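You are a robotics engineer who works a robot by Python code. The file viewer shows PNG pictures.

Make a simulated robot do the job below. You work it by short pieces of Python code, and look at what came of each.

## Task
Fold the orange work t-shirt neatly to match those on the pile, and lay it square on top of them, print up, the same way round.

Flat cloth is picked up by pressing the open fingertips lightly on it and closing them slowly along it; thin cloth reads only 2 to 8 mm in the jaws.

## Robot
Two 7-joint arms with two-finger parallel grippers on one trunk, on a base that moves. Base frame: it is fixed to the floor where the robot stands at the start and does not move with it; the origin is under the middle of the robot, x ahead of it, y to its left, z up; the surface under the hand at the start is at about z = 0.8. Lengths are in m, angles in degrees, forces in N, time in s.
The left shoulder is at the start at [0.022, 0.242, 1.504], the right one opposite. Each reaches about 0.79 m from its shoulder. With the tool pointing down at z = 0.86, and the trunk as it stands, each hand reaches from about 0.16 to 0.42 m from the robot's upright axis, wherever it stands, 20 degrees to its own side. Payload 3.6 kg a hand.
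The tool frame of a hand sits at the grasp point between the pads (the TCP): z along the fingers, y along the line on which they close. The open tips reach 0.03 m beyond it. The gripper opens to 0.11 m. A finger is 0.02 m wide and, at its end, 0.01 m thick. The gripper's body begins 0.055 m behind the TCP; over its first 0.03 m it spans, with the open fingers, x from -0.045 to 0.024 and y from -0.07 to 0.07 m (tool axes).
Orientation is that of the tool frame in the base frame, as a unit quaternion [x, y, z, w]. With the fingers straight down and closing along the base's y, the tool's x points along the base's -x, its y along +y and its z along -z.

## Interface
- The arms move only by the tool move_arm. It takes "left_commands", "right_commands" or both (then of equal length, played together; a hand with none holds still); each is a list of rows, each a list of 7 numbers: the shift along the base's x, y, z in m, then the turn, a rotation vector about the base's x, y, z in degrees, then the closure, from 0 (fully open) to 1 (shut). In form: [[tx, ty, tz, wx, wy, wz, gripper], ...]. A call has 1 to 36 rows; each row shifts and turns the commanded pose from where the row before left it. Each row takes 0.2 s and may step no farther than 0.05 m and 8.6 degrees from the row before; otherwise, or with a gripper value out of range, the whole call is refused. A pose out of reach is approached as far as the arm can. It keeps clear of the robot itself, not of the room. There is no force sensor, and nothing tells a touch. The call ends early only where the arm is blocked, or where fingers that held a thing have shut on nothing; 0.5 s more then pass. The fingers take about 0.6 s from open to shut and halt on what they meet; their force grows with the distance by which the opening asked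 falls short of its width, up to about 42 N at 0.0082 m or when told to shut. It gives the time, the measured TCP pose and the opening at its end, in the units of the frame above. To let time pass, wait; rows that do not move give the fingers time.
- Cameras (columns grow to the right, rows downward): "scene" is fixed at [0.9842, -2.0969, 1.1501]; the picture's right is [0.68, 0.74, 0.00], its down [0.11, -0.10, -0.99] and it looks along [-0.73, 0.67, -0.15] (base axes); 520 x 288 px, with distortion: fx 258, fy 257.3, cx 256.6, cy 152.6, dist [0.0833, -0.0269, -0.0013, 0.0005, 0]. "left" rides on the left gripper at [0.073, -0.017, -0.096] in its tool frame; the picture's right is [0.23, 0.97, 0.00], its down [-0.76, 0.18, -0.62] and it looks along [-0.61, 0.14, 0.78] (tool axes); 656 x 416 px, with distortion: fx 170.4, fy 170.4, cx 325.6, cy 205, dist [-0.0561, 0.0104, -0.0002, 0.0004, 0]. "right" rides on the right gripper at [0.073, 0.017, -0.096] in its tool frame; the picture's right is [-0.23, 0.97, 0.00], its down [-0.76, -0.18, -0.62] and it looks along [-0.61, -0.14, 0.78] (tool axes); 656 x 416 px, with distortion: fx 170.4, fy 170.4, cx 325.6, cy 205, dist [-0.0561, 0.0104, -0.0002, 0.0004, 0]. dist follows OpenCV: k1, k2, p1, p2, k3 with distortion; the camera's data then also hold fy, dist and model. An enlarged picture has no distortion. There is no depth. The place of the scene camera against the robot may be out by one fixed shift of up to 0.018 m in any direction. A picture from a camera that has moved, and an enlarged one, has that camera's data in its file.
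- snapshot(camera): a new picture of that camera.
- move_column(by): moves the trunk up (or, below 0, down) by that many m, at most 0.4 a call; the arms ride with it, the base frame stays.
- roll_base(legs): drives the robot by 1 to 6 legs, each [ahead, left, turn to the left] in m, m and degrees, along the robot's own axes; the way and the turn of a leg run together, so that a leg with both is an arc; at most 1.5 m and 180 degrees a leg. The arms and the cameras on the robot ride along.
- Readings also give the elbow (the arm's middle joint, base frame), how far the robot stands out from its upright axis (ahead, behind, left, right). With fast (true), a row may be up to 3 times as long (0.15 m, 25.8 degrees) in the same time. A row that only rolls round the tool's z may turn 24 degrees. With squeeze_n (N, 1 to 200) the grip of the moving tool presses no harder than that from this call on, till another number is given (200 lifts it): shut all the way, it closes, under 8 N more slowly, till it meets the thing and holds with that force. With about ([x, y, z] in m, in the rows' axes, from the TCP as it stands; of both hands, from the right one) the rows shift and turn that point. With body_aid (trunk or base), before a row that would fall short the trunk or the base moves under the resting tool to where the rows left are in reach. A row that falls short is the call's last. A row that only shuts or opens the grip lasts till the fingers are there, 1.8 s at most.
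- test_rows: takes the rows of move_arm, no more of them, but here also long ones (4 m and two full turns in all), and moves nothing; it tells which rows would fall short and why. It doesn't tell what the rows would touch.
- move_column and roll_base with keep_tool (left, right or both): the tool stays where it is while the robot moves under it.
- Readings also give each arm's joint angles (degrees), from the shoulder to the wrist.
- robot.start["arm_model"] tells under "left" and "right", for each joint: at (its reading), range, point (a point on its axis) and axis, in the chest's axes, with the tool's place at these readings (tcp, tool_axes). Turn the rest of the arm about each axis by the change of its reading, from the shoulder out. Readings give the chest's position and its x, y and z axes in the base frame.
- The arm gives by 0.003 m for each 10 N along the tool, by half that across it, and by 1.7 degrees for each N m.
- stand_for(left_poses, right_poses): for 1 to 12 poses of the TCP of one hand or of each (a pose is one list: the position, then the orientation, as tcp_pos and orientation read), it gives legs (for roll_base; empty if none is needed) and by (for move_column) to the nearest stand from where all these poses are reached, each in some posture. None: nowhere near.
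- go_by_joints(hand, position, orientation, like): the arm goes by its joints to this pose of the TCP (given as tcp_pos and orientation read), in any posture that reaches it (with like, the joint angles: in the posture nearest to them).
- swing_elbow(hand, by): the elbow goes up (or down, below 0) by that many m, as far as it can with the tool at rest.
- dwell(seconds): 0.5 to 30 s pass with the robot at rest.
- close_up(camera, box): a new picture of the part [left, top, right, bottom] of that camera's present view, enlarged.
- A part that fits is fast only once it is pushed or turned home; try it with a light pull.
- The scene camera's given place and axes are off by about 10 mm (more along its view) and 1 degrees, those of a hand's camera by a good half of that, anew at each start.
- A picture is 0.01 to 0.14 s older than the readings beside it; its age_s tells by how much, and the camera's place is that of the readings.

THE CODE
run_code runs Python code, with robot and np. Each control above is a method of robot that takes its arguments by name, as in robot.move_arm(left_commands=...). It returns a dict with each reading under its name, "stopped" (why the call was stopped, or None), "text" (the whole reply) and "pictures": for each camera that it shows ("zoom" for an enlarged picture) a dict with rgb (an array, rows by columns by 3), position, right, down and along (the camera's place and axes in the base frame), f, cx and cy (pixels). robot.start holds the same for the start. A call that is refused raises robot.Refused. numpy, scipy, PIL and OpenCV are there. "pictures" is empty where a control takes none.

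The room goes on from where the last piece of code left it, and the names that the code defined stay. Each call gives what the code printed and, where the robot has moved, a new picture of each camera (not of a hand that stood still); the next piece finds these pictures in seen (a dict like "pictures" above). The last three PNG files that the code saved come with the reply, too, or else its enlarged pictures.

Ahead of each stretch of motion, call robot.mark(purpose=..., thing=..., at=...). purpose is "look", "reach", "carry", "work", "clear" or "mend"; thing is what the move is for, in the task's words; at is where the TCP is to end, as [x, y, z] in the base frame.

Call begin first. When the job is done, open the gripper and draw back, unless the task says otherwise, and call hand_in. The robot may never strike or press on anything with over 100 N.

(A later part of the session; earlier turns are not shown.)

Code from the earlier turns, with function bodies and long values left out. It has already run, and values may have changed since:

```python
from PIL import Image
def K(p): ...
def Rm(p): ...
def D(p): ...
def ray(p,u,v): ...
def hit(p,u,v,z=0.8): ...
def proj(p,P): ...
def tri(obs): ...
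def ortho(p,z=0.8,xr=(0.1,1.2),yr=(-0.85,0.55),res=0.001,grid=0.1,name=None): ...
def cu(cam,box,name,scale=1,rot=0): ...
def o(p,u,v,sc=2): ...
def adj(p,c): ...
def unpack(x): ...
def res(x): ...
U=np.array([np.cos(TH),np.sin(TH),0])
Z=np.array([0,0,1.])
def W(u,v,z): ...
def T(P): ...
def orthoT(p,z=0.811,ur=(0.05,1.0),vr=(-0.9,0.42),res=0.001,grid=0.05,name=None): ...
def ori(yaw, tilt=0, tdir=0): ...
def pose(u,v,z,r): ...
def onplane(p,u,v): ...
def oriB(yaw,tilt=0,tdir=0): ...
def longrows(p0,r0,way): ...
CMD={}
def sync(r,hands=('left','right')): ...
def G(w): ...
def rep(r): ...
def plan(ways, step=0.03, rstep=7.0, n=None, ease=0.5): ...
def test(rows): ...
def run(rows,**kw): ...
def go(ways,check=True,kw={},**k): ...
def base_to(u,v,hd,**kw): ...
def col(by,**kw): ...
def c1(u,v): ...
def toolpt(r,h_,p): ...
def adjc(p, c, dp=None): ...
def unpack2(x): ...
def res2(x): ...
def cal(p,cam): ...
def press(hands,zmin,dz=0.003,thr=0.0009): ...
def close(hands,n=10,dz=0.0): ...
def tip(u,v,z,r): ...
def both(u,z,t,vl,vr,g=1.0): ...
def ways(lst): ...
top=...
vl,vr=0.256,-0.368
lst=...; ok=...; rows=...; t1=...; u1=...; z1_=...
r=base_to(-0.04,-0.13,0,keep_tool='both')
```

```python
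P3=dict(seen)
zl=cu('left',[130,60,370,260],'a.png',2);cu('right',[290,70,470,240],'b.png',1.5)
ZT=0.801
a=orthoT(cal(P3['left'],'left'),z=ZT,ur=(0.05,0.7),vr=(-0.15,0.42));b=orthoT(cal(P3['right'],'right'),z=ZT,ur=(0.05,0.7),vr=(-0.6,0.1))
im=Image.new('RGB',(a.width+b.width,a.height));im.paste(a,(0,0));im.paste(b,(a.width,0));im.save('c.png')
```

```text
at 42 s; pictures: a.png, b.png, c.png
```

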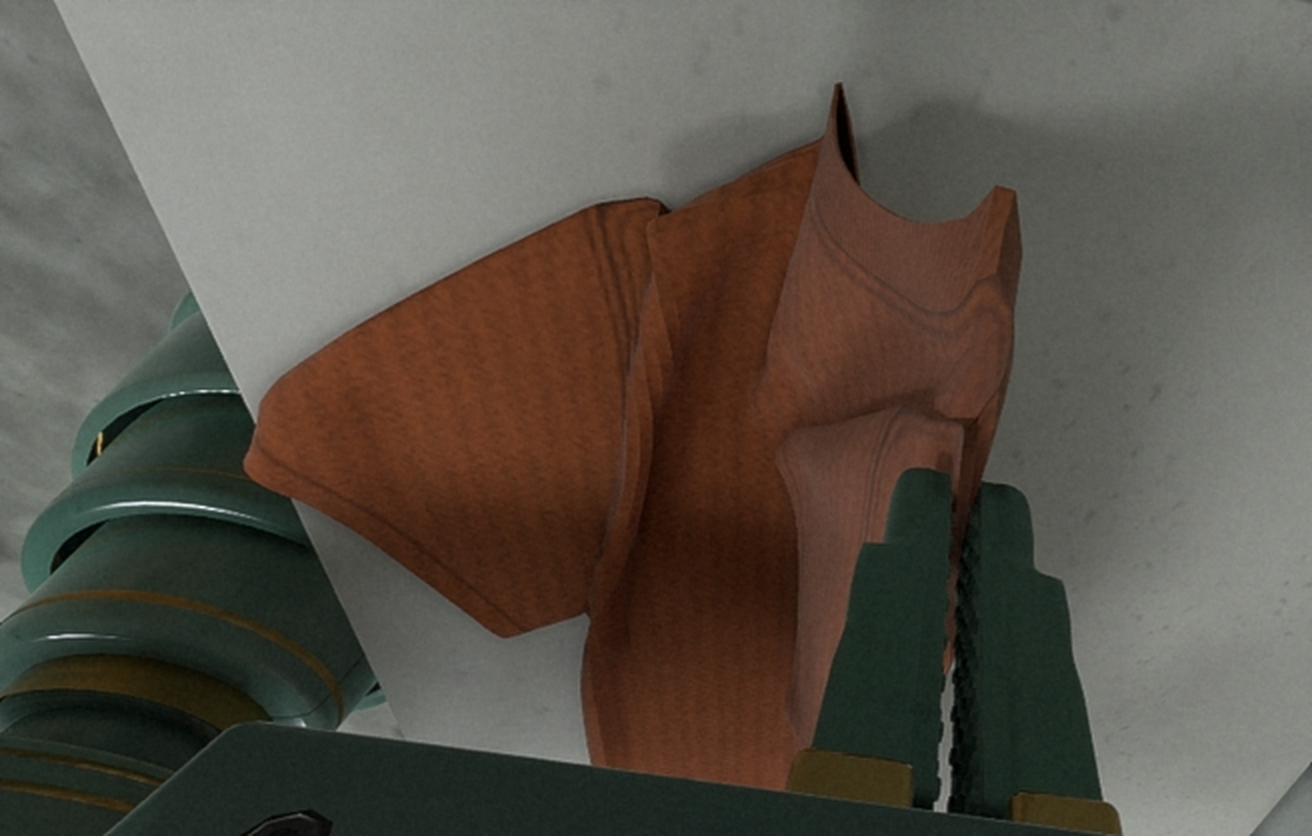

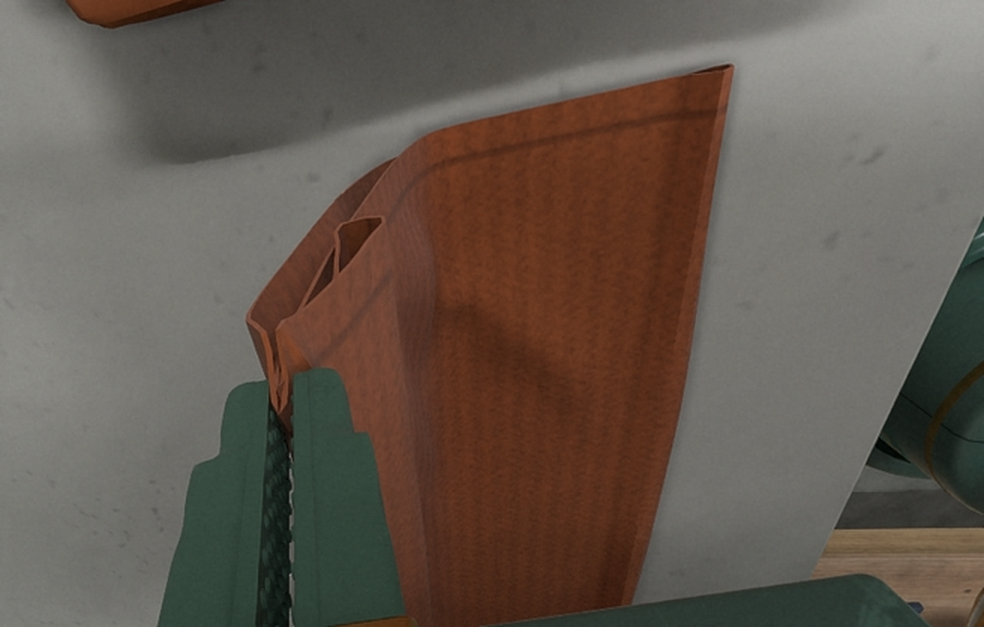

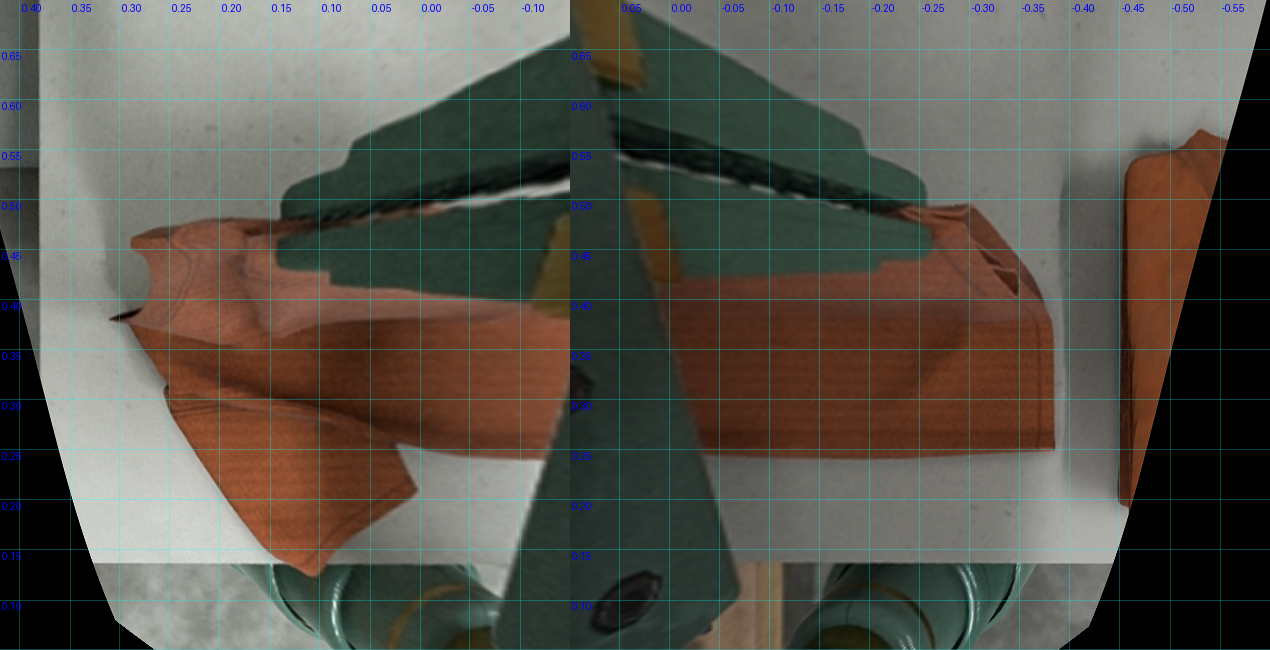

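```python
for (ue,te) in [(0.632,3),(0.632,8),(0.632,13),(0.63,18),(0.63,24)]:
    lst=[(0.50,0.955,10,vl,vr),(0.585,0.875,max(te,8),vl,vr),(ue,0.812,te,vl,vr)]
    rows=plan(ways(lst),step=0.025);ok=test(rows)
    if ok:break
assert ok
print(ue,te)
r=run(rows)
cu('scene',[360,130,500,200],'c.png',2);cu('left',[130,60,430,270],'a.png',1.5);cu('right',[260,70,560,260],'b.png',1.5)
```

```text
left 14 left hand would fall short: row 12, 13, 14 (row 12: the arm is stretched; short by 0.014 m and 1.0 degrees; the last pose is in reach with the trunk moved by -0.2 m; with body_aid the robot looks for a place from which the rows are in reach)
left 14 left hand would fall short: row 12, 13, 14 (row 12: the arm is stretched; short by 0.005 m and 0.0 degrees; the last pose is in reach with the trunk moved by -0.15 m; with body_aid the robot looks for a place from which the rows are in reach)
left 13 left hand would fall short: row 13 (row 13: the arm is stretched; short by 0.016 m and 0.0 degrees; the last pose is in reach with the trunk moved by -0.1 m; with body_aid the robot looks for a place from which the rows are in reach)
left 13 every row is in reach
right 13 every row is in reach
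0.63 18
t 44.8 stopped None
  left uvz [0.6206 0.2558 0.8402] err [-0.1617 -0.2223 -0.3317] rot [-0.  0.  0.] w 0.0037 J [74.4, 25.0, -86.7, 24.0, 104.1, -60.3, -75.3] elb [0.2934 0.2194 1.1239]
  right uvz [ 0.6202 -0.3678  0.8409] err [-0.5354  0.2007  0.3683] rot [0.1 0.1 0. ] w 0.0037 J [73.5, 20.6, -85.6, 43.0, 87.2, -65.4, -44.7] elb [ 0.3015 -0.4519  1.117 ]
  base [-0.0351 -0.1304] 10.5 chest [ 0.0008 -0.1284  1.2336] [0.1069, 0.0202, 0.9941]
at 45 s; pictures: scene, right, left, c.png, a.png, b.png
```

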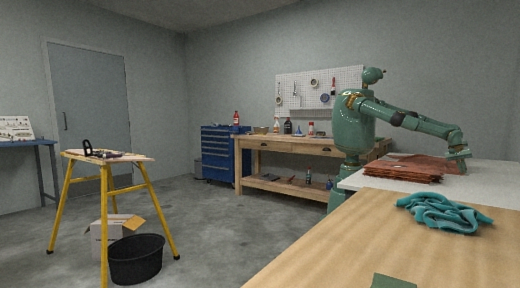

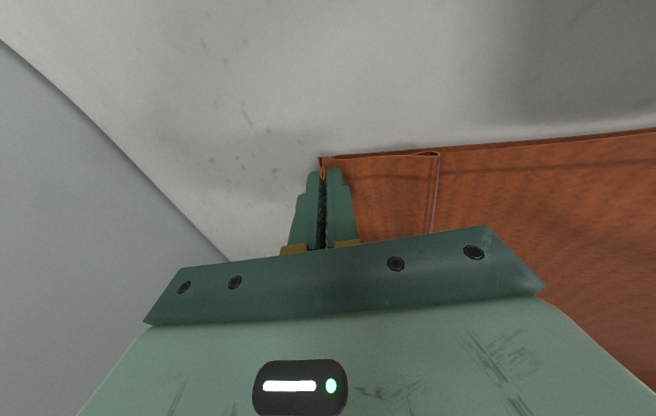

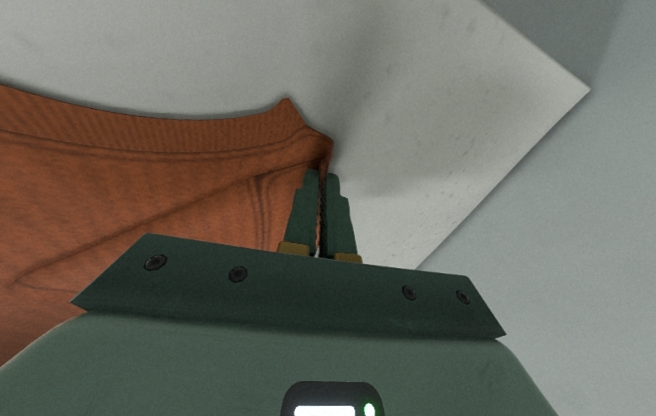

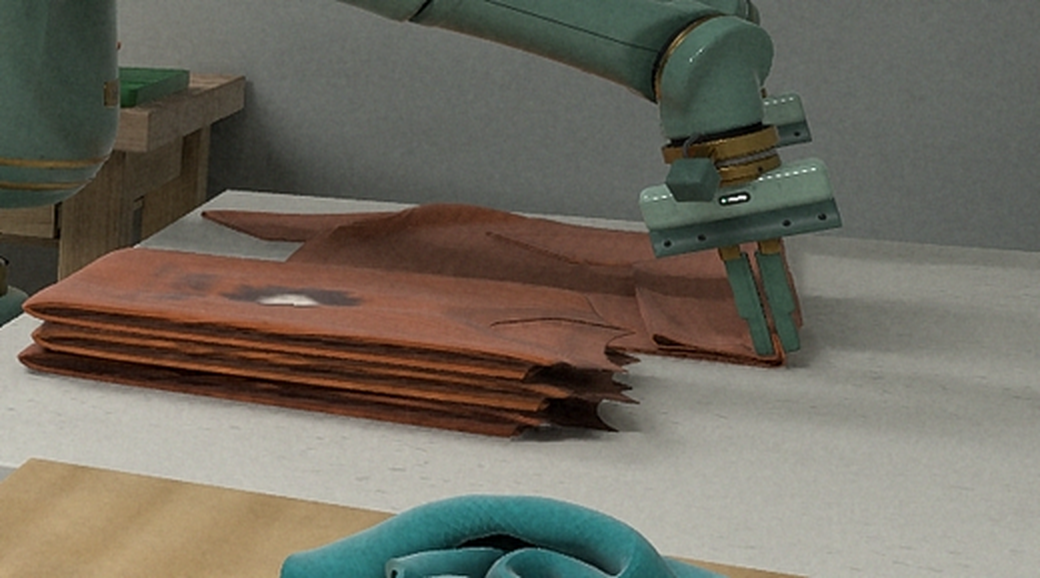

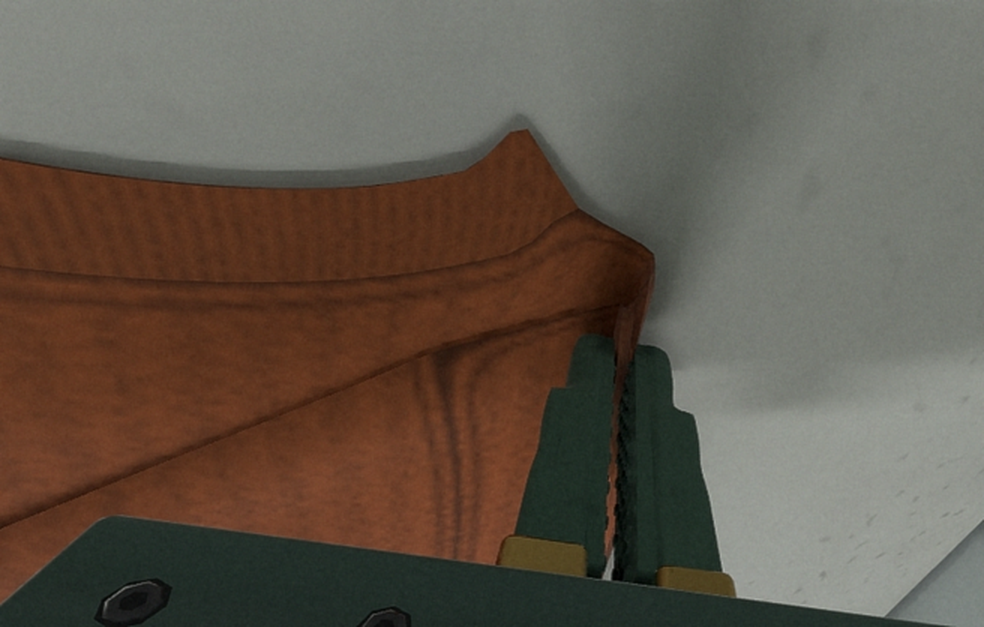

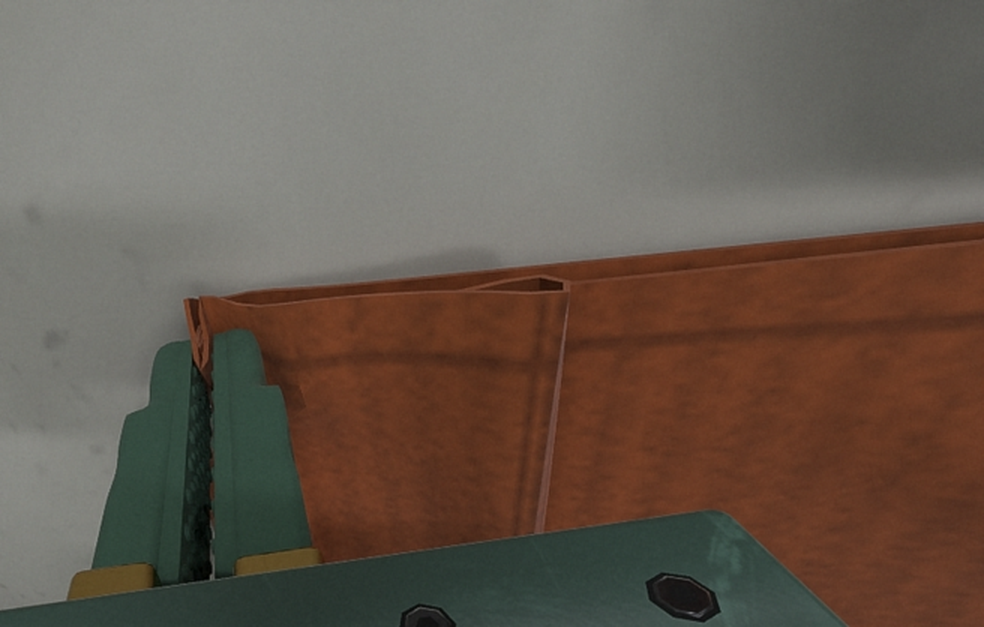

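```python
robot.mark(purpose='clear',thing='orange work t-shirt, first side fold',at=list(map(float,W(0.60,0.256,0.91))))
g=G(0.03)
w=ways([(0.634,0.816,18,vl,vr,G(0.014)),(0.636,0.824,18,vl,vr,g)])
rows=plan(w,n=4,ease=0)
r=run(rows)
robot.mark(purpose='reach',thing='orange work t-shirt, near sleeve and hem corner',at=list(map(float,W(0.18,0.09,0.832))))
g=G(0.045)
w={'left':[(W(0.61,0.256,0.90),ori(-90,18),g),(W(0.48,0.23,1.0),ori(-90,8),g),(W(0.33,0.19,1.04),ori(-90,0),g)],
   'right':[(W(0.61,-0.368,0.90),ori(90,18),g),(W(0.48,-0.365,1.0),ori(90,8),g),(W(0.35,-0.355,1.04),ori(90,0),g)]}
r=go(w,step=0.035)
```

```text
t 46.0 stopped None
  left uvz [0.6271 0.2554 0.8522] err [ 0.3759 -0.6088 -0.3317] rot [0.  0.3 0. ] w 0.0299 J [75.7, 23.0, -85.5, 19.9, 105.0, -62.4, -77.2] elb [0.2997 0.2092 1.1292]
  right uvz [ 0.6271 -0.368   0.8524] err [ 0.3334 -0.0433 -0.1317] rot [-0.1  0.1  0.1] w 0.0296 J [74.6, 20.0, -84.9, 41.8, 88.0, -66.9, -45.4] elb [ 0.3043 -0.4482  1.1218]
  base [-0.035  -0.1304] 10.5 chest [ 0.0012 -0.1286  1.2336] [0.1072, 0.0201, 0.994]
left 11 every row is in reach
right 11 every row is in reach
t 48.7 stopped None
  left uvz [0.3301 0.1902 1.0399] err [ 0.0649  0.2424 -0.1   ] rot [-0.1 -0.1 -0. ] w 0.0449 J [105.5, 73.3, -100.7, 127.3, 124.2, -105.1, -3.4] elb [0.1351 0.4043 1.245 ]
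  right uvz [ 0.3502 -0.3547  1.0401] err [0.2327 0.3499 0.1   ] rot [ 0.  -0.  -0.3] w 0.0445 J [99.9, 56.3, -94.5, 125.2, 124.4, -106.2, 12.9] elb [ 0.219  -0.6126  1.242 ]
  base [-0.035  -0.1304] 10.5 chest [ 0.001  -0.1285  1.2334] [0.1073, 0.0204, 0.994]
at 49 s; pictures: scene, right, left
```

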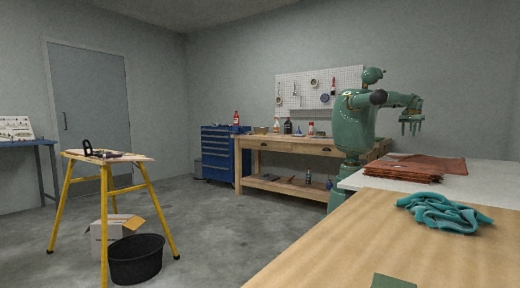

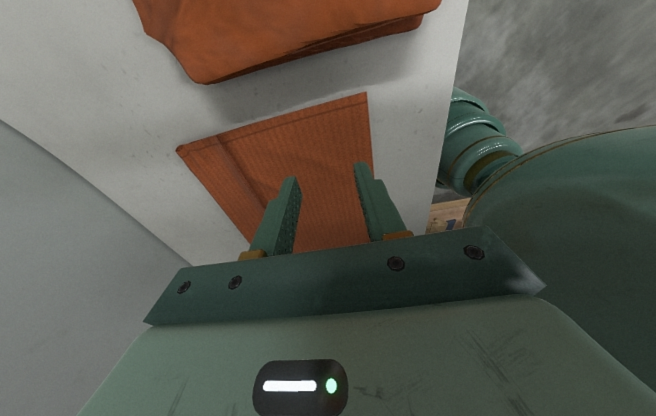

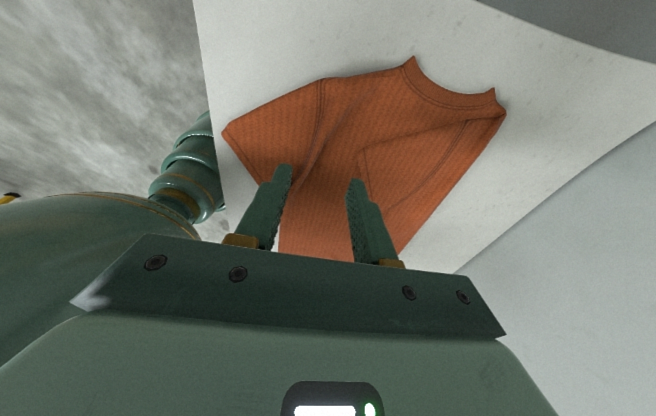

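```python
P4=dict(seen)
zl=cu('left',[200,40,530,270],'a.png',2);zr=cu('right',[160,70,450,260],'b.png',2)
a=orthoT(cal(zl,'left'),z=ZT+.002,ur=(0.08,0.72),vr=(-0.2,0.40),res=0.0008);b=orthoT(cal(zr,'right'),z=ZT+.002,ur=(0.08,0.72),vr=(-0.5,0.1),res=0.0008)
im=Image.new('RGB',(a.width+b.width,a.height));im.paste(a,(0,0));im.paste(b,(a.width,0));im.save('c.png')
zs=cu('scene',[375,145,475,185],'b.png',2.5)
```

```text
at 49 s; pictures: a.png, c.png, b.png
```

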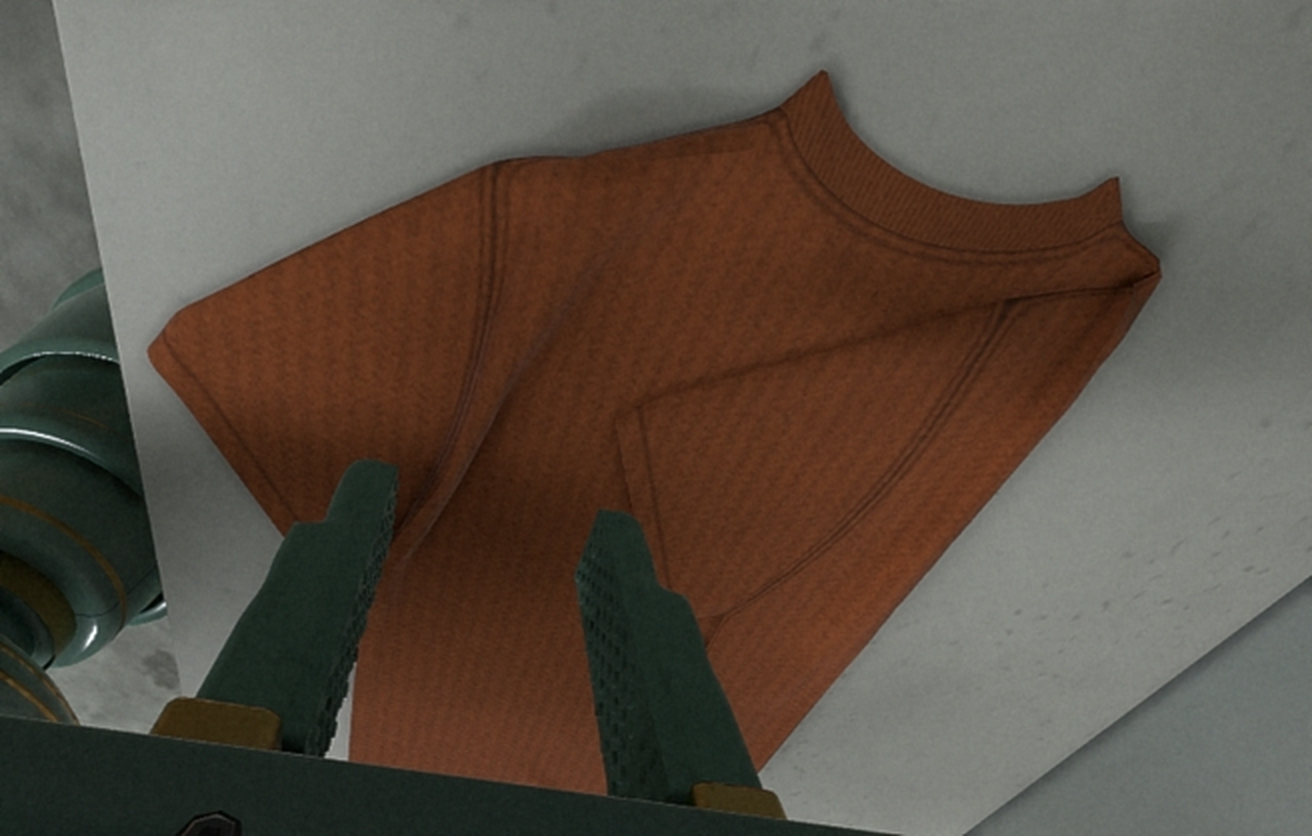

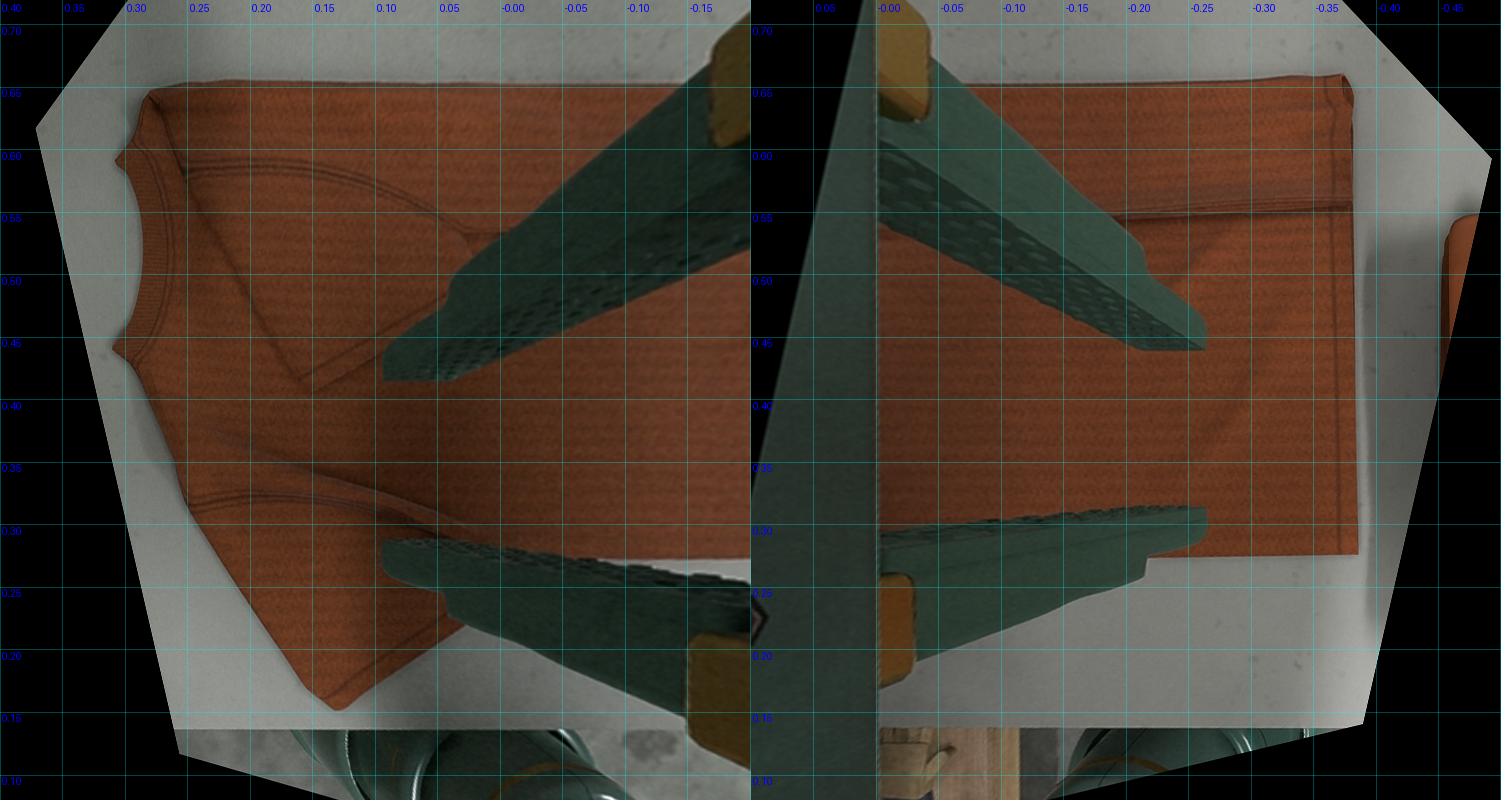

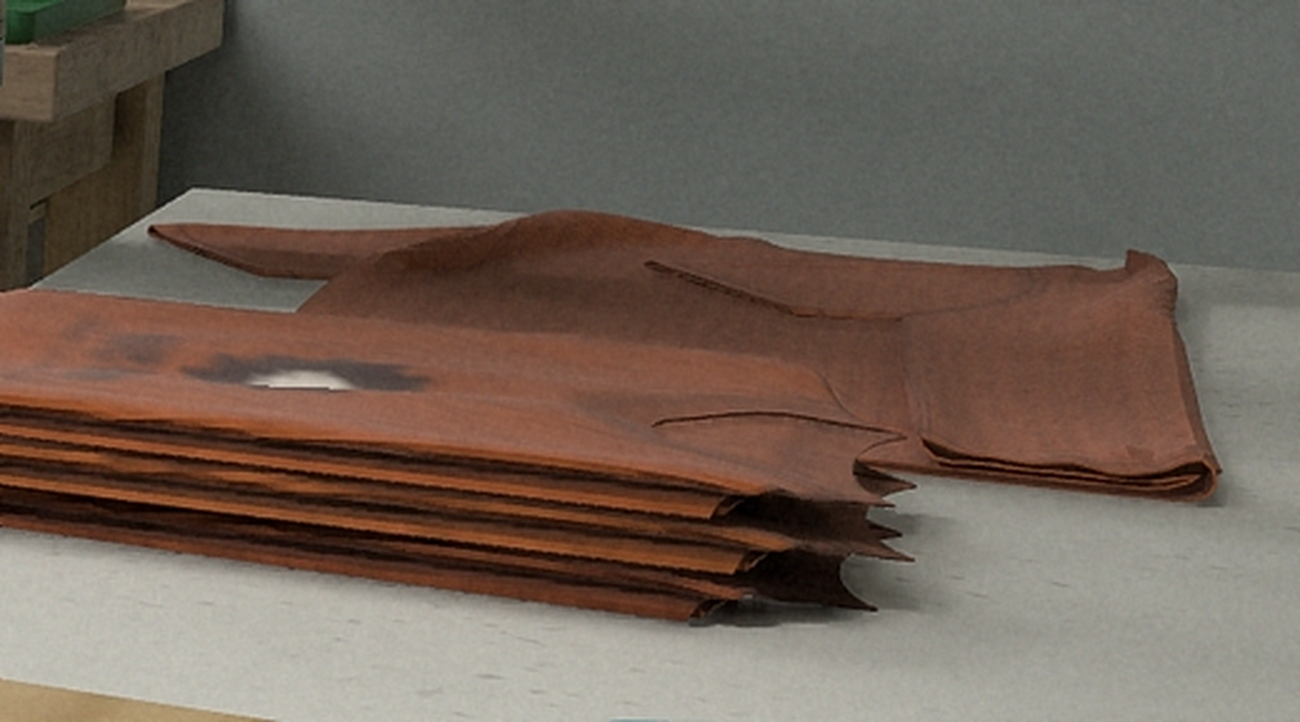

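```python
GL=(0.182,0.128);GR=(0.303,-0.368);g=G(0.04)
robot.mark(purpose='reach',thing='orange work t-shirt, near sleeve and hem corner',at=list(map(float,W(*GL,0.832))))
w={'left':[(W(0.20,0.135,0.91),ori(-90,0),g),(W(*GL,0.85),ori(-90,0),g)],
   'right':[(W(0.308,-0.366,0.91),ori(90,0),g),(W(*GR,0.85),ori(90,0),g)]}
r=go(w,step=0.03)
zl=cu('left',[230,110,430,260],'a.png',1.5);zr=cu('right',[230,110,430,260],'b.png',1.5)
a=orthoT(cal(zl,'left'),z=ZT+.002,ur=(0.11,0.26),vr=(0.05,0.20),res=0.0003,grid=0.01);b=orthoT(cal(zr,'right'),z=ZT,ur=(0.23,0.38),vr=(-0.43,-0.28),res=0.0003,grid=0.01)
im=Image.new('RGB',(a.width+b.width,a.height));im.paste(a,(0,0));im.paste(b,(a.width,0));im.save('c.png')
```

```text
left 9 left hand would fall short: row 4, 5, 6 (row 4: joint 4 at its end (1 is at the shoulder); short by 0.012 m and 0.0 degrees; another posture of the arm reaches the last pose; with body_aid the robot looks for a place from which the rows are in reach)
Traceback (most recent call last):
  File "code29", line 6, in <module>
    r=go(w,step=0.03)
  File "code12", line 67, in go
    if check and not test(rows): raise RuntimeError('out of reach')
                                 ^^^^^^^^^^^^^^^^^^^^^^^^^^^^^^^^^^
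RuntimeError: out of reach
at 49 s; pictures: scene
```

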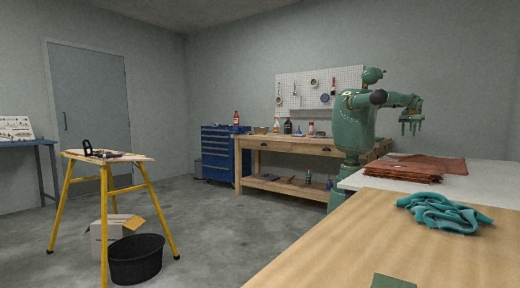

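```python
wa={'left':[(W(0.26,0.16,0.92),ori(-90,0),g),(W(0.195,0.133,0.872),ori(-90,0),g),(W(*GL,0.85),ori(-90,0),g)],
   'right':[(W(0.325,-0.362,0.93),ori(90,0),g),(W(0.306,-0.367,0.873),ori(90,0),g),(W(*GR,0.85),ori(90,0),g)]}
def fold2(tl=0):
    L=[(0.19,0.825,0),(0.27,0.905,0),(0.375,0.99,0),(0.47,0.905,0),(0.548,0.813,0)]
    R_=[(0.322,0.815,0),(0.338,0.84,0),(0.372,0.868,0),(0.398,0.842,0),(0.411,0.813,0)]
    vL=[0.128,0.130,0.132,0.130,0.128];vR=[-0.368]*5
    return {'left':[(tip(u,v,z,ori(-90,t)),ori(-90,t),1.0) for (u,z,t),v in zip(L,vL)],'right':[(tip(u,v,z,ori(90,t)),ori(90,t),1.0) for (u,z,t),v in zip(R_,vR)]}
f=fold2()
full={h_:wa[h_]+[(wa[h_][-1][0]-Z*0.018,wa[h_][-1][1],g)]+f[h_] for h_ in wa}
ok=test(plan(full))
if ok:
    r=go(wa,step=0.03)
    zl=cu('left',[230,110,430,260],'a.png',1.5);zr=cu('right',[230,110,430,260],'b.png',1.5)
    a=orthoT(cal(zl,'left'),z=ZT+.002,ur=(0.11,0.26),vr=(0.05,0.20),res=0.0003,grid=0.01);b=orthoT(cal(zr,'right'),z=ZT,ur=(0.23,0.38),vr=(-0.43,-0.28),res=0.0003,grid=0.01)
    im=Image.new('RGB',(a.width+b.width,a.height));im.paste(a,(0,0));im.paste(b,(a.width,0));im.save('c.png')
```

```text
left 27 every row is in reach
right 27 every row is in reach
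left 9 every row is in reach
right 9 every row is in reach
t 51.5 stopped None
  left uvz [0.183  0.1273 0.8487] err [ 0.9788 -0.7405 -1.3   ] rot [ 0.  -0.2 -0.1] w 0.0418 J [71.0, 66.5, -117.1, 141.8, 65.6, -83.4, 20.5] elb [0.1466 0.3898 1.1568]
  right uvz [ 0.3029 -0.3679  0.85  ] err [-0.1404  0.0837  0.    ] rot [-0.2  0.1 -0.1] w 0.0418 J [72.3, 56.8, -102.3, 122.5, 84.8, -84.7, 7.0] elb [ 0.1984 -0.6149  1.1469]
  base [-0.035  -0.1304] 10.5 chest [ 0.0009 -0.1288  1.2339] [0.1069, 0.0201, 0.9941]
at 52 s; pictures: scene, right, left, a.png, b.png, c.png
```

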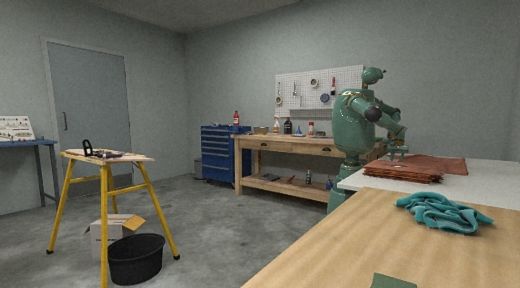

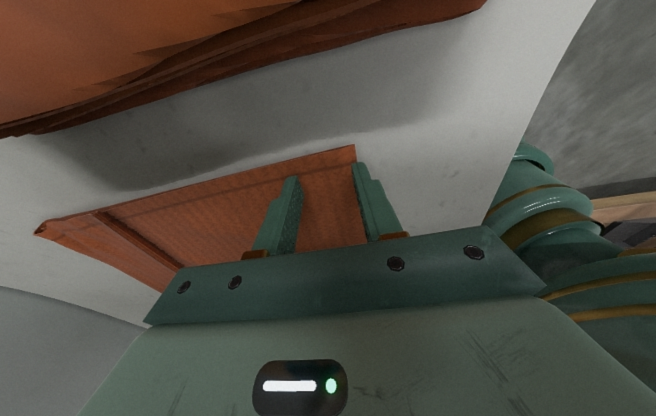

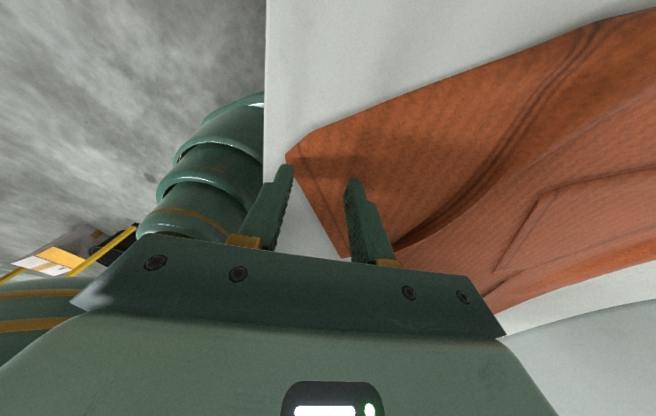

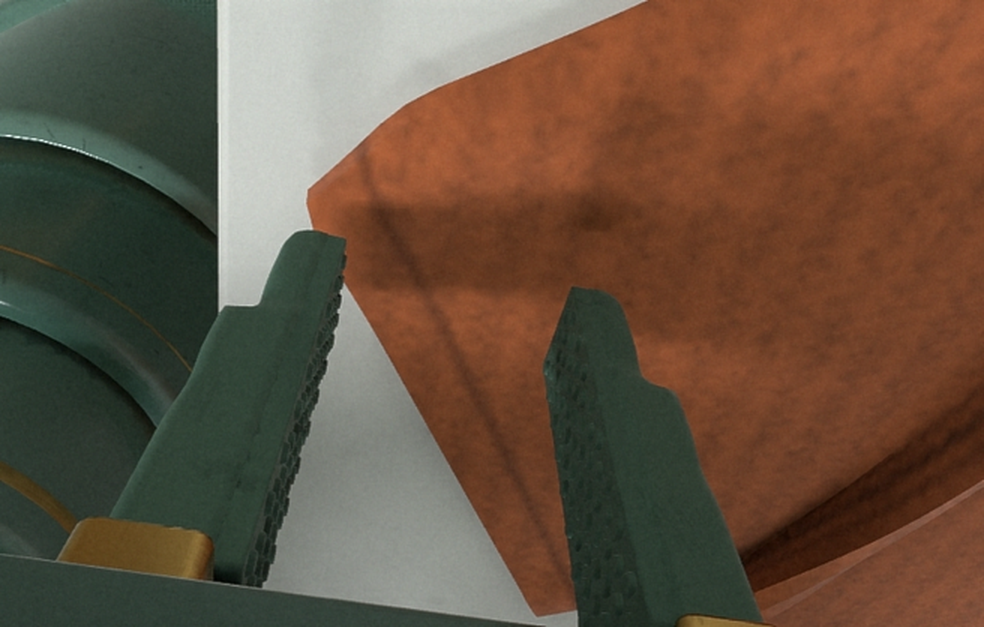

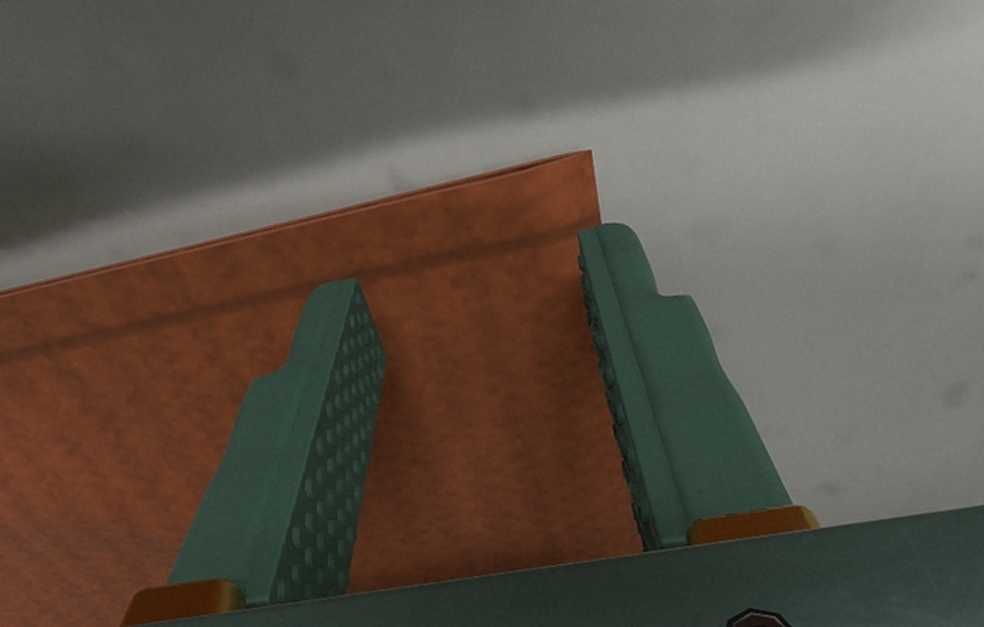

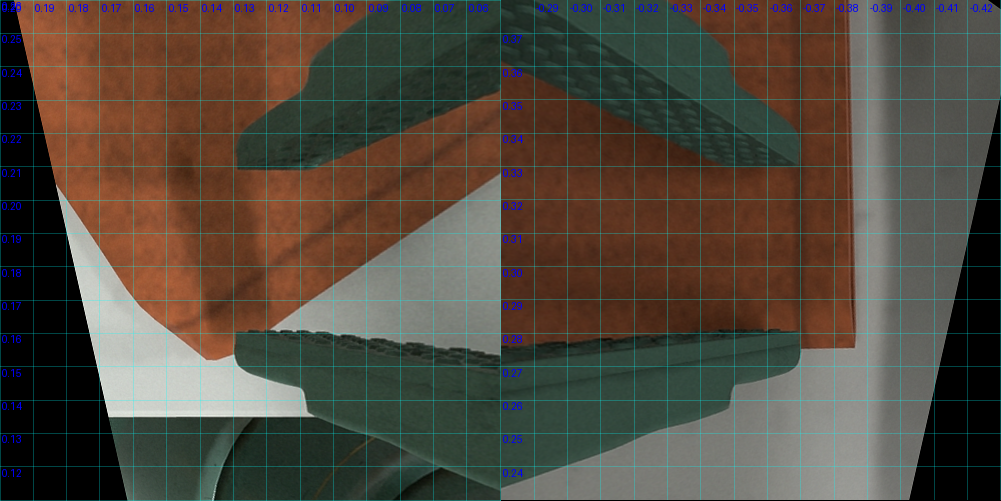

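```python
GL=(0.183,0.136)
r=go({'left':[(W(*GL,0.8375),ori(-90,0),g)],'right':[(W(*GR,0.839),ori(90,0),g)]},n=3)
press(['left','right'],0.824,thr=0.0015)
def close(sh,n=9):
    rows={}
    for h_,d in sh.items():
        gg=np.linspace(CMD[h_][2],1,n+1)[1:];d=np.array(d,float)
        rows[h_]=[[*map(float,d/n),0,0,0,float(k)] for k in gg]+[[0,0,0,0,0,0,1.0]]
    return run(rows)
r=close({'left':U*0.002,'right':U*0.016})
zl=cu('left',[230,110,430,260],'a.png',1.5);zr=cu('right',[230,110,430,260],'b.png',1.5)
```

```text
left 3 every row is in reach
right 3 every row is in reach
t 52.4 stopped None
  left uvz [0.184  0.1356 0.8367] err [ 1.0034 -0.3882 -0.8   ] rot [ 0.1 -0.1 -0.1] w 0.0418 J [69.6, 67.3, -117.4, 139.5, 63.4, -80.5, 17.7] elb [0.1411 0.3921 1.1549]
  right uvz [ 0.3034 -0.3674  0.8391] err [0.3613 0.6017 0.1   ] rot [-0.2  0.1 -0.1] w 0.0418 J [71.0, 56.0, -102.4, 121.0, 83.2, -83.5, 6.5] elb [ 0.1986 -0.6119  1.1419]
  base [-0.035  -0.1304] 10.5 chest [ 0.001  -0.1287  1.2339] [0.107, 0.0201, 0.9941]
left cmd 0.8345 meas 0.8335 give -0.0002 53.6
right cmd 0.8360 meas 0.8359 give -0.0002 53.6
left cmd 0.8315 meas 0.8316 give 0.0009 54.2
right cmd 0.8330 meas 0.8332 give 0.0001 54.2
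left cmd 0.8285 meas 0.8313 give 0.0036 54.7
right cmd 0.8300 meas 0.8329 give 0.0028 54.7
t 54.7 stopped None
  left uvz [0.1841 0.1355 0.8313] err [ 1.0837 -0.5046  2.8   ] rot [ 0.1 -0.1 -0. ] w 0.0388 J [68.9, 66.7, -117.4, 138.4, 62.7, -79.7, 17.5] elb [0.1428 0.3896 1.153 ]
  right uvz [ 0.303  -0.3673  0.8329] err [-0.0321  0.6739  2.9   ] rot [ 0.1 -0.4 -0.1] w 0.0388 J [69.9, 55.8, -102.4, 120.3, 81.4, -82.2, 6.1] elb [ 0.1977 -0.6117  1.138 ]
  base [-0.035  -0.1304] 10.5 chest [-0.0002 -0.1288  1.2341] [0.1061, 0.0199, 0.9942]
t 56.9 stopped None
  left uvz [0.1849 0.135  0.8316] err [-0.0852 -0.9622  3.1   ] rot [-0.1 -0.2 -0.2] w 0.002 J [68.9, 66.8, -117.3, 138.4, 62.6, -79.4, 17.1] elb [0.142  0.3907 1.1529]
  right uvz [ 0.3177 -0.3676  0.8329] err [-1.3371  0.4169  2.9   ] rot [ 0.2 -0.3  0.2] w 0.0054 J [70.6, 54.7, -101.6, 117.3, 83.5, -81.8, 3.3] elb [ 0.2038 -0.6078  1.1379]
  base [-0.035  -0.1304] 10.5 chest [-0.0003 -0.1287  1.2338] [0.1059, 0.0199, 0.9942]
at 57 s; pictures: scene, right, left, a.png, b.png
```

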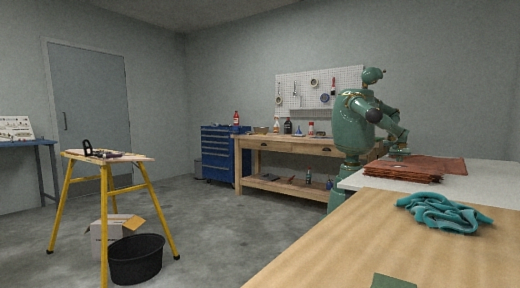

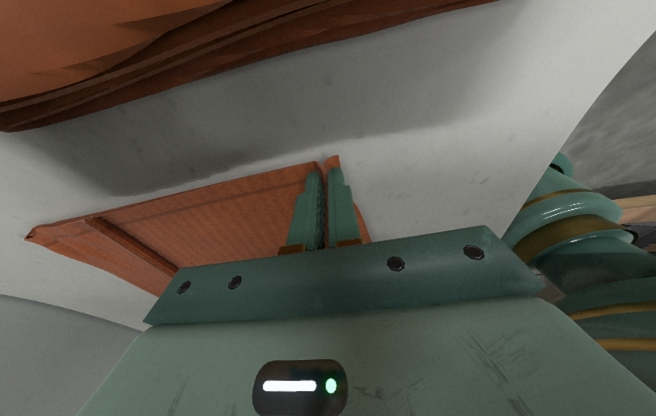

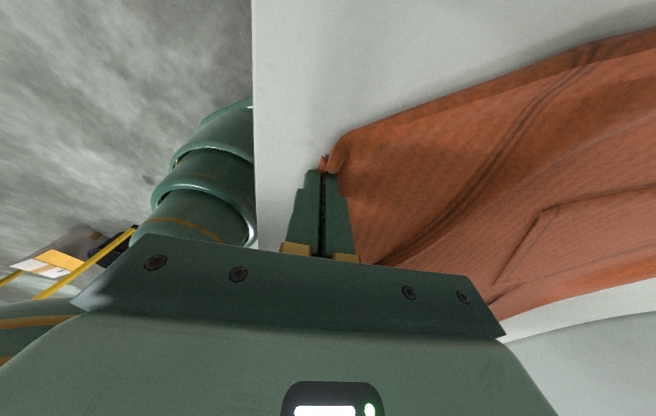

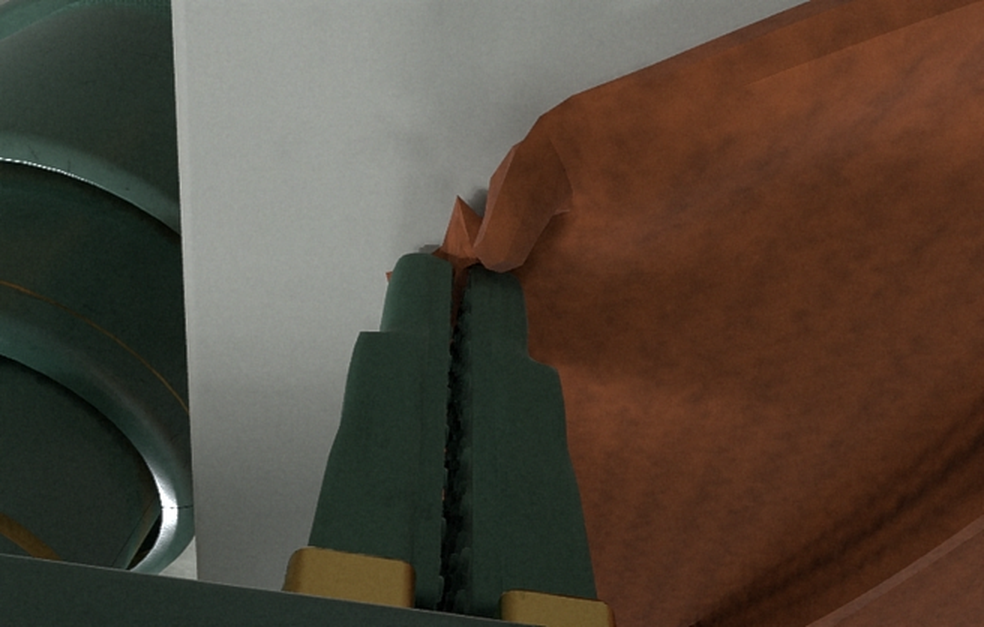

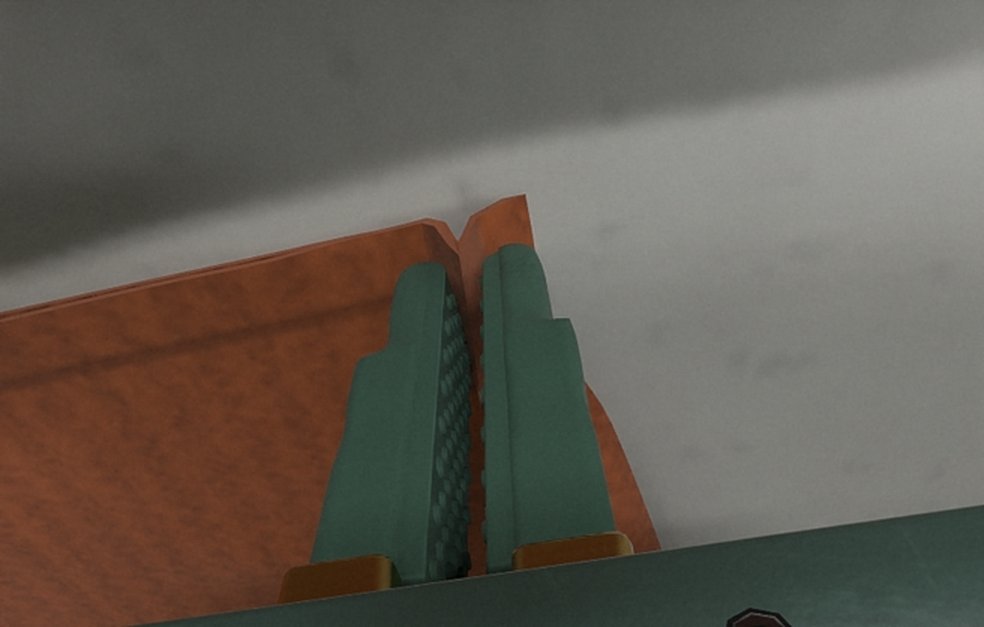

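```python
robot.mark(purpose='work',thing='orange work t-shirt: fold the second side over the back',at=list(map(float,W(0.548,0.136,0.843))))
def pair(L,R_,g=1.0):
    return {'left':[(tip(u,v,z,ori(-90,t)),ori(-90,t),g) for (u,v,z,t) in L],'right':[(tip(u,v,z,ori(90,t)),ori(90,t),g) for (u,v,z,t) in R_]}
w=pair([(0.195,0.136,0.825,0),(0.275,0.137,0.905,0),(0.375,0.138,0.985,0)],[(0.322,-0.368,0.815,0),(0.340,-0.368,0.84,0),(0.372,-0.368,0.866,0)])
r=go(w,step=0.022)
cu('left',[200,90,500,280],'a.png',1.5);cu('right',[200,90,500,280],'b.png',1.5);cu('scene',[370,120,480,185],'c.png',2.5)
```

```text
left 13 every row is in reach
right 13 every row is in reach
t 60.0 stopped None
  left uvz [0.3762 0.1375 1.0145] err [ 1.2104 -0.4535 -0.5   ] rot [-0.1  0.1 -0.2] w 0.002 J [101.7, 59.0, -101.9, 118.3, 119.5, -98.9, -1.1] elb [0.2024 0.3663 1.2438]
  right uvz [ 0.3717 -0.3677  0.8955] err [-0.2781  0.2556 -0.5   ] rot [ 0.3 -0.2  0.2] w 0.0051 J [79.8, 53.4, -97.7, 113.4, 98.3, -89.1, -0.6] elb [ 0.2217 -0.603   1.169 ]
  base [-0.035  -0.1304] 10.5 chest [ 0.0011 -0.1286  1.2338] [0.1069, 0.0201, 0.9941]
at 61 s; pictures: scene, right, left, a.png, b.png, c.png
```

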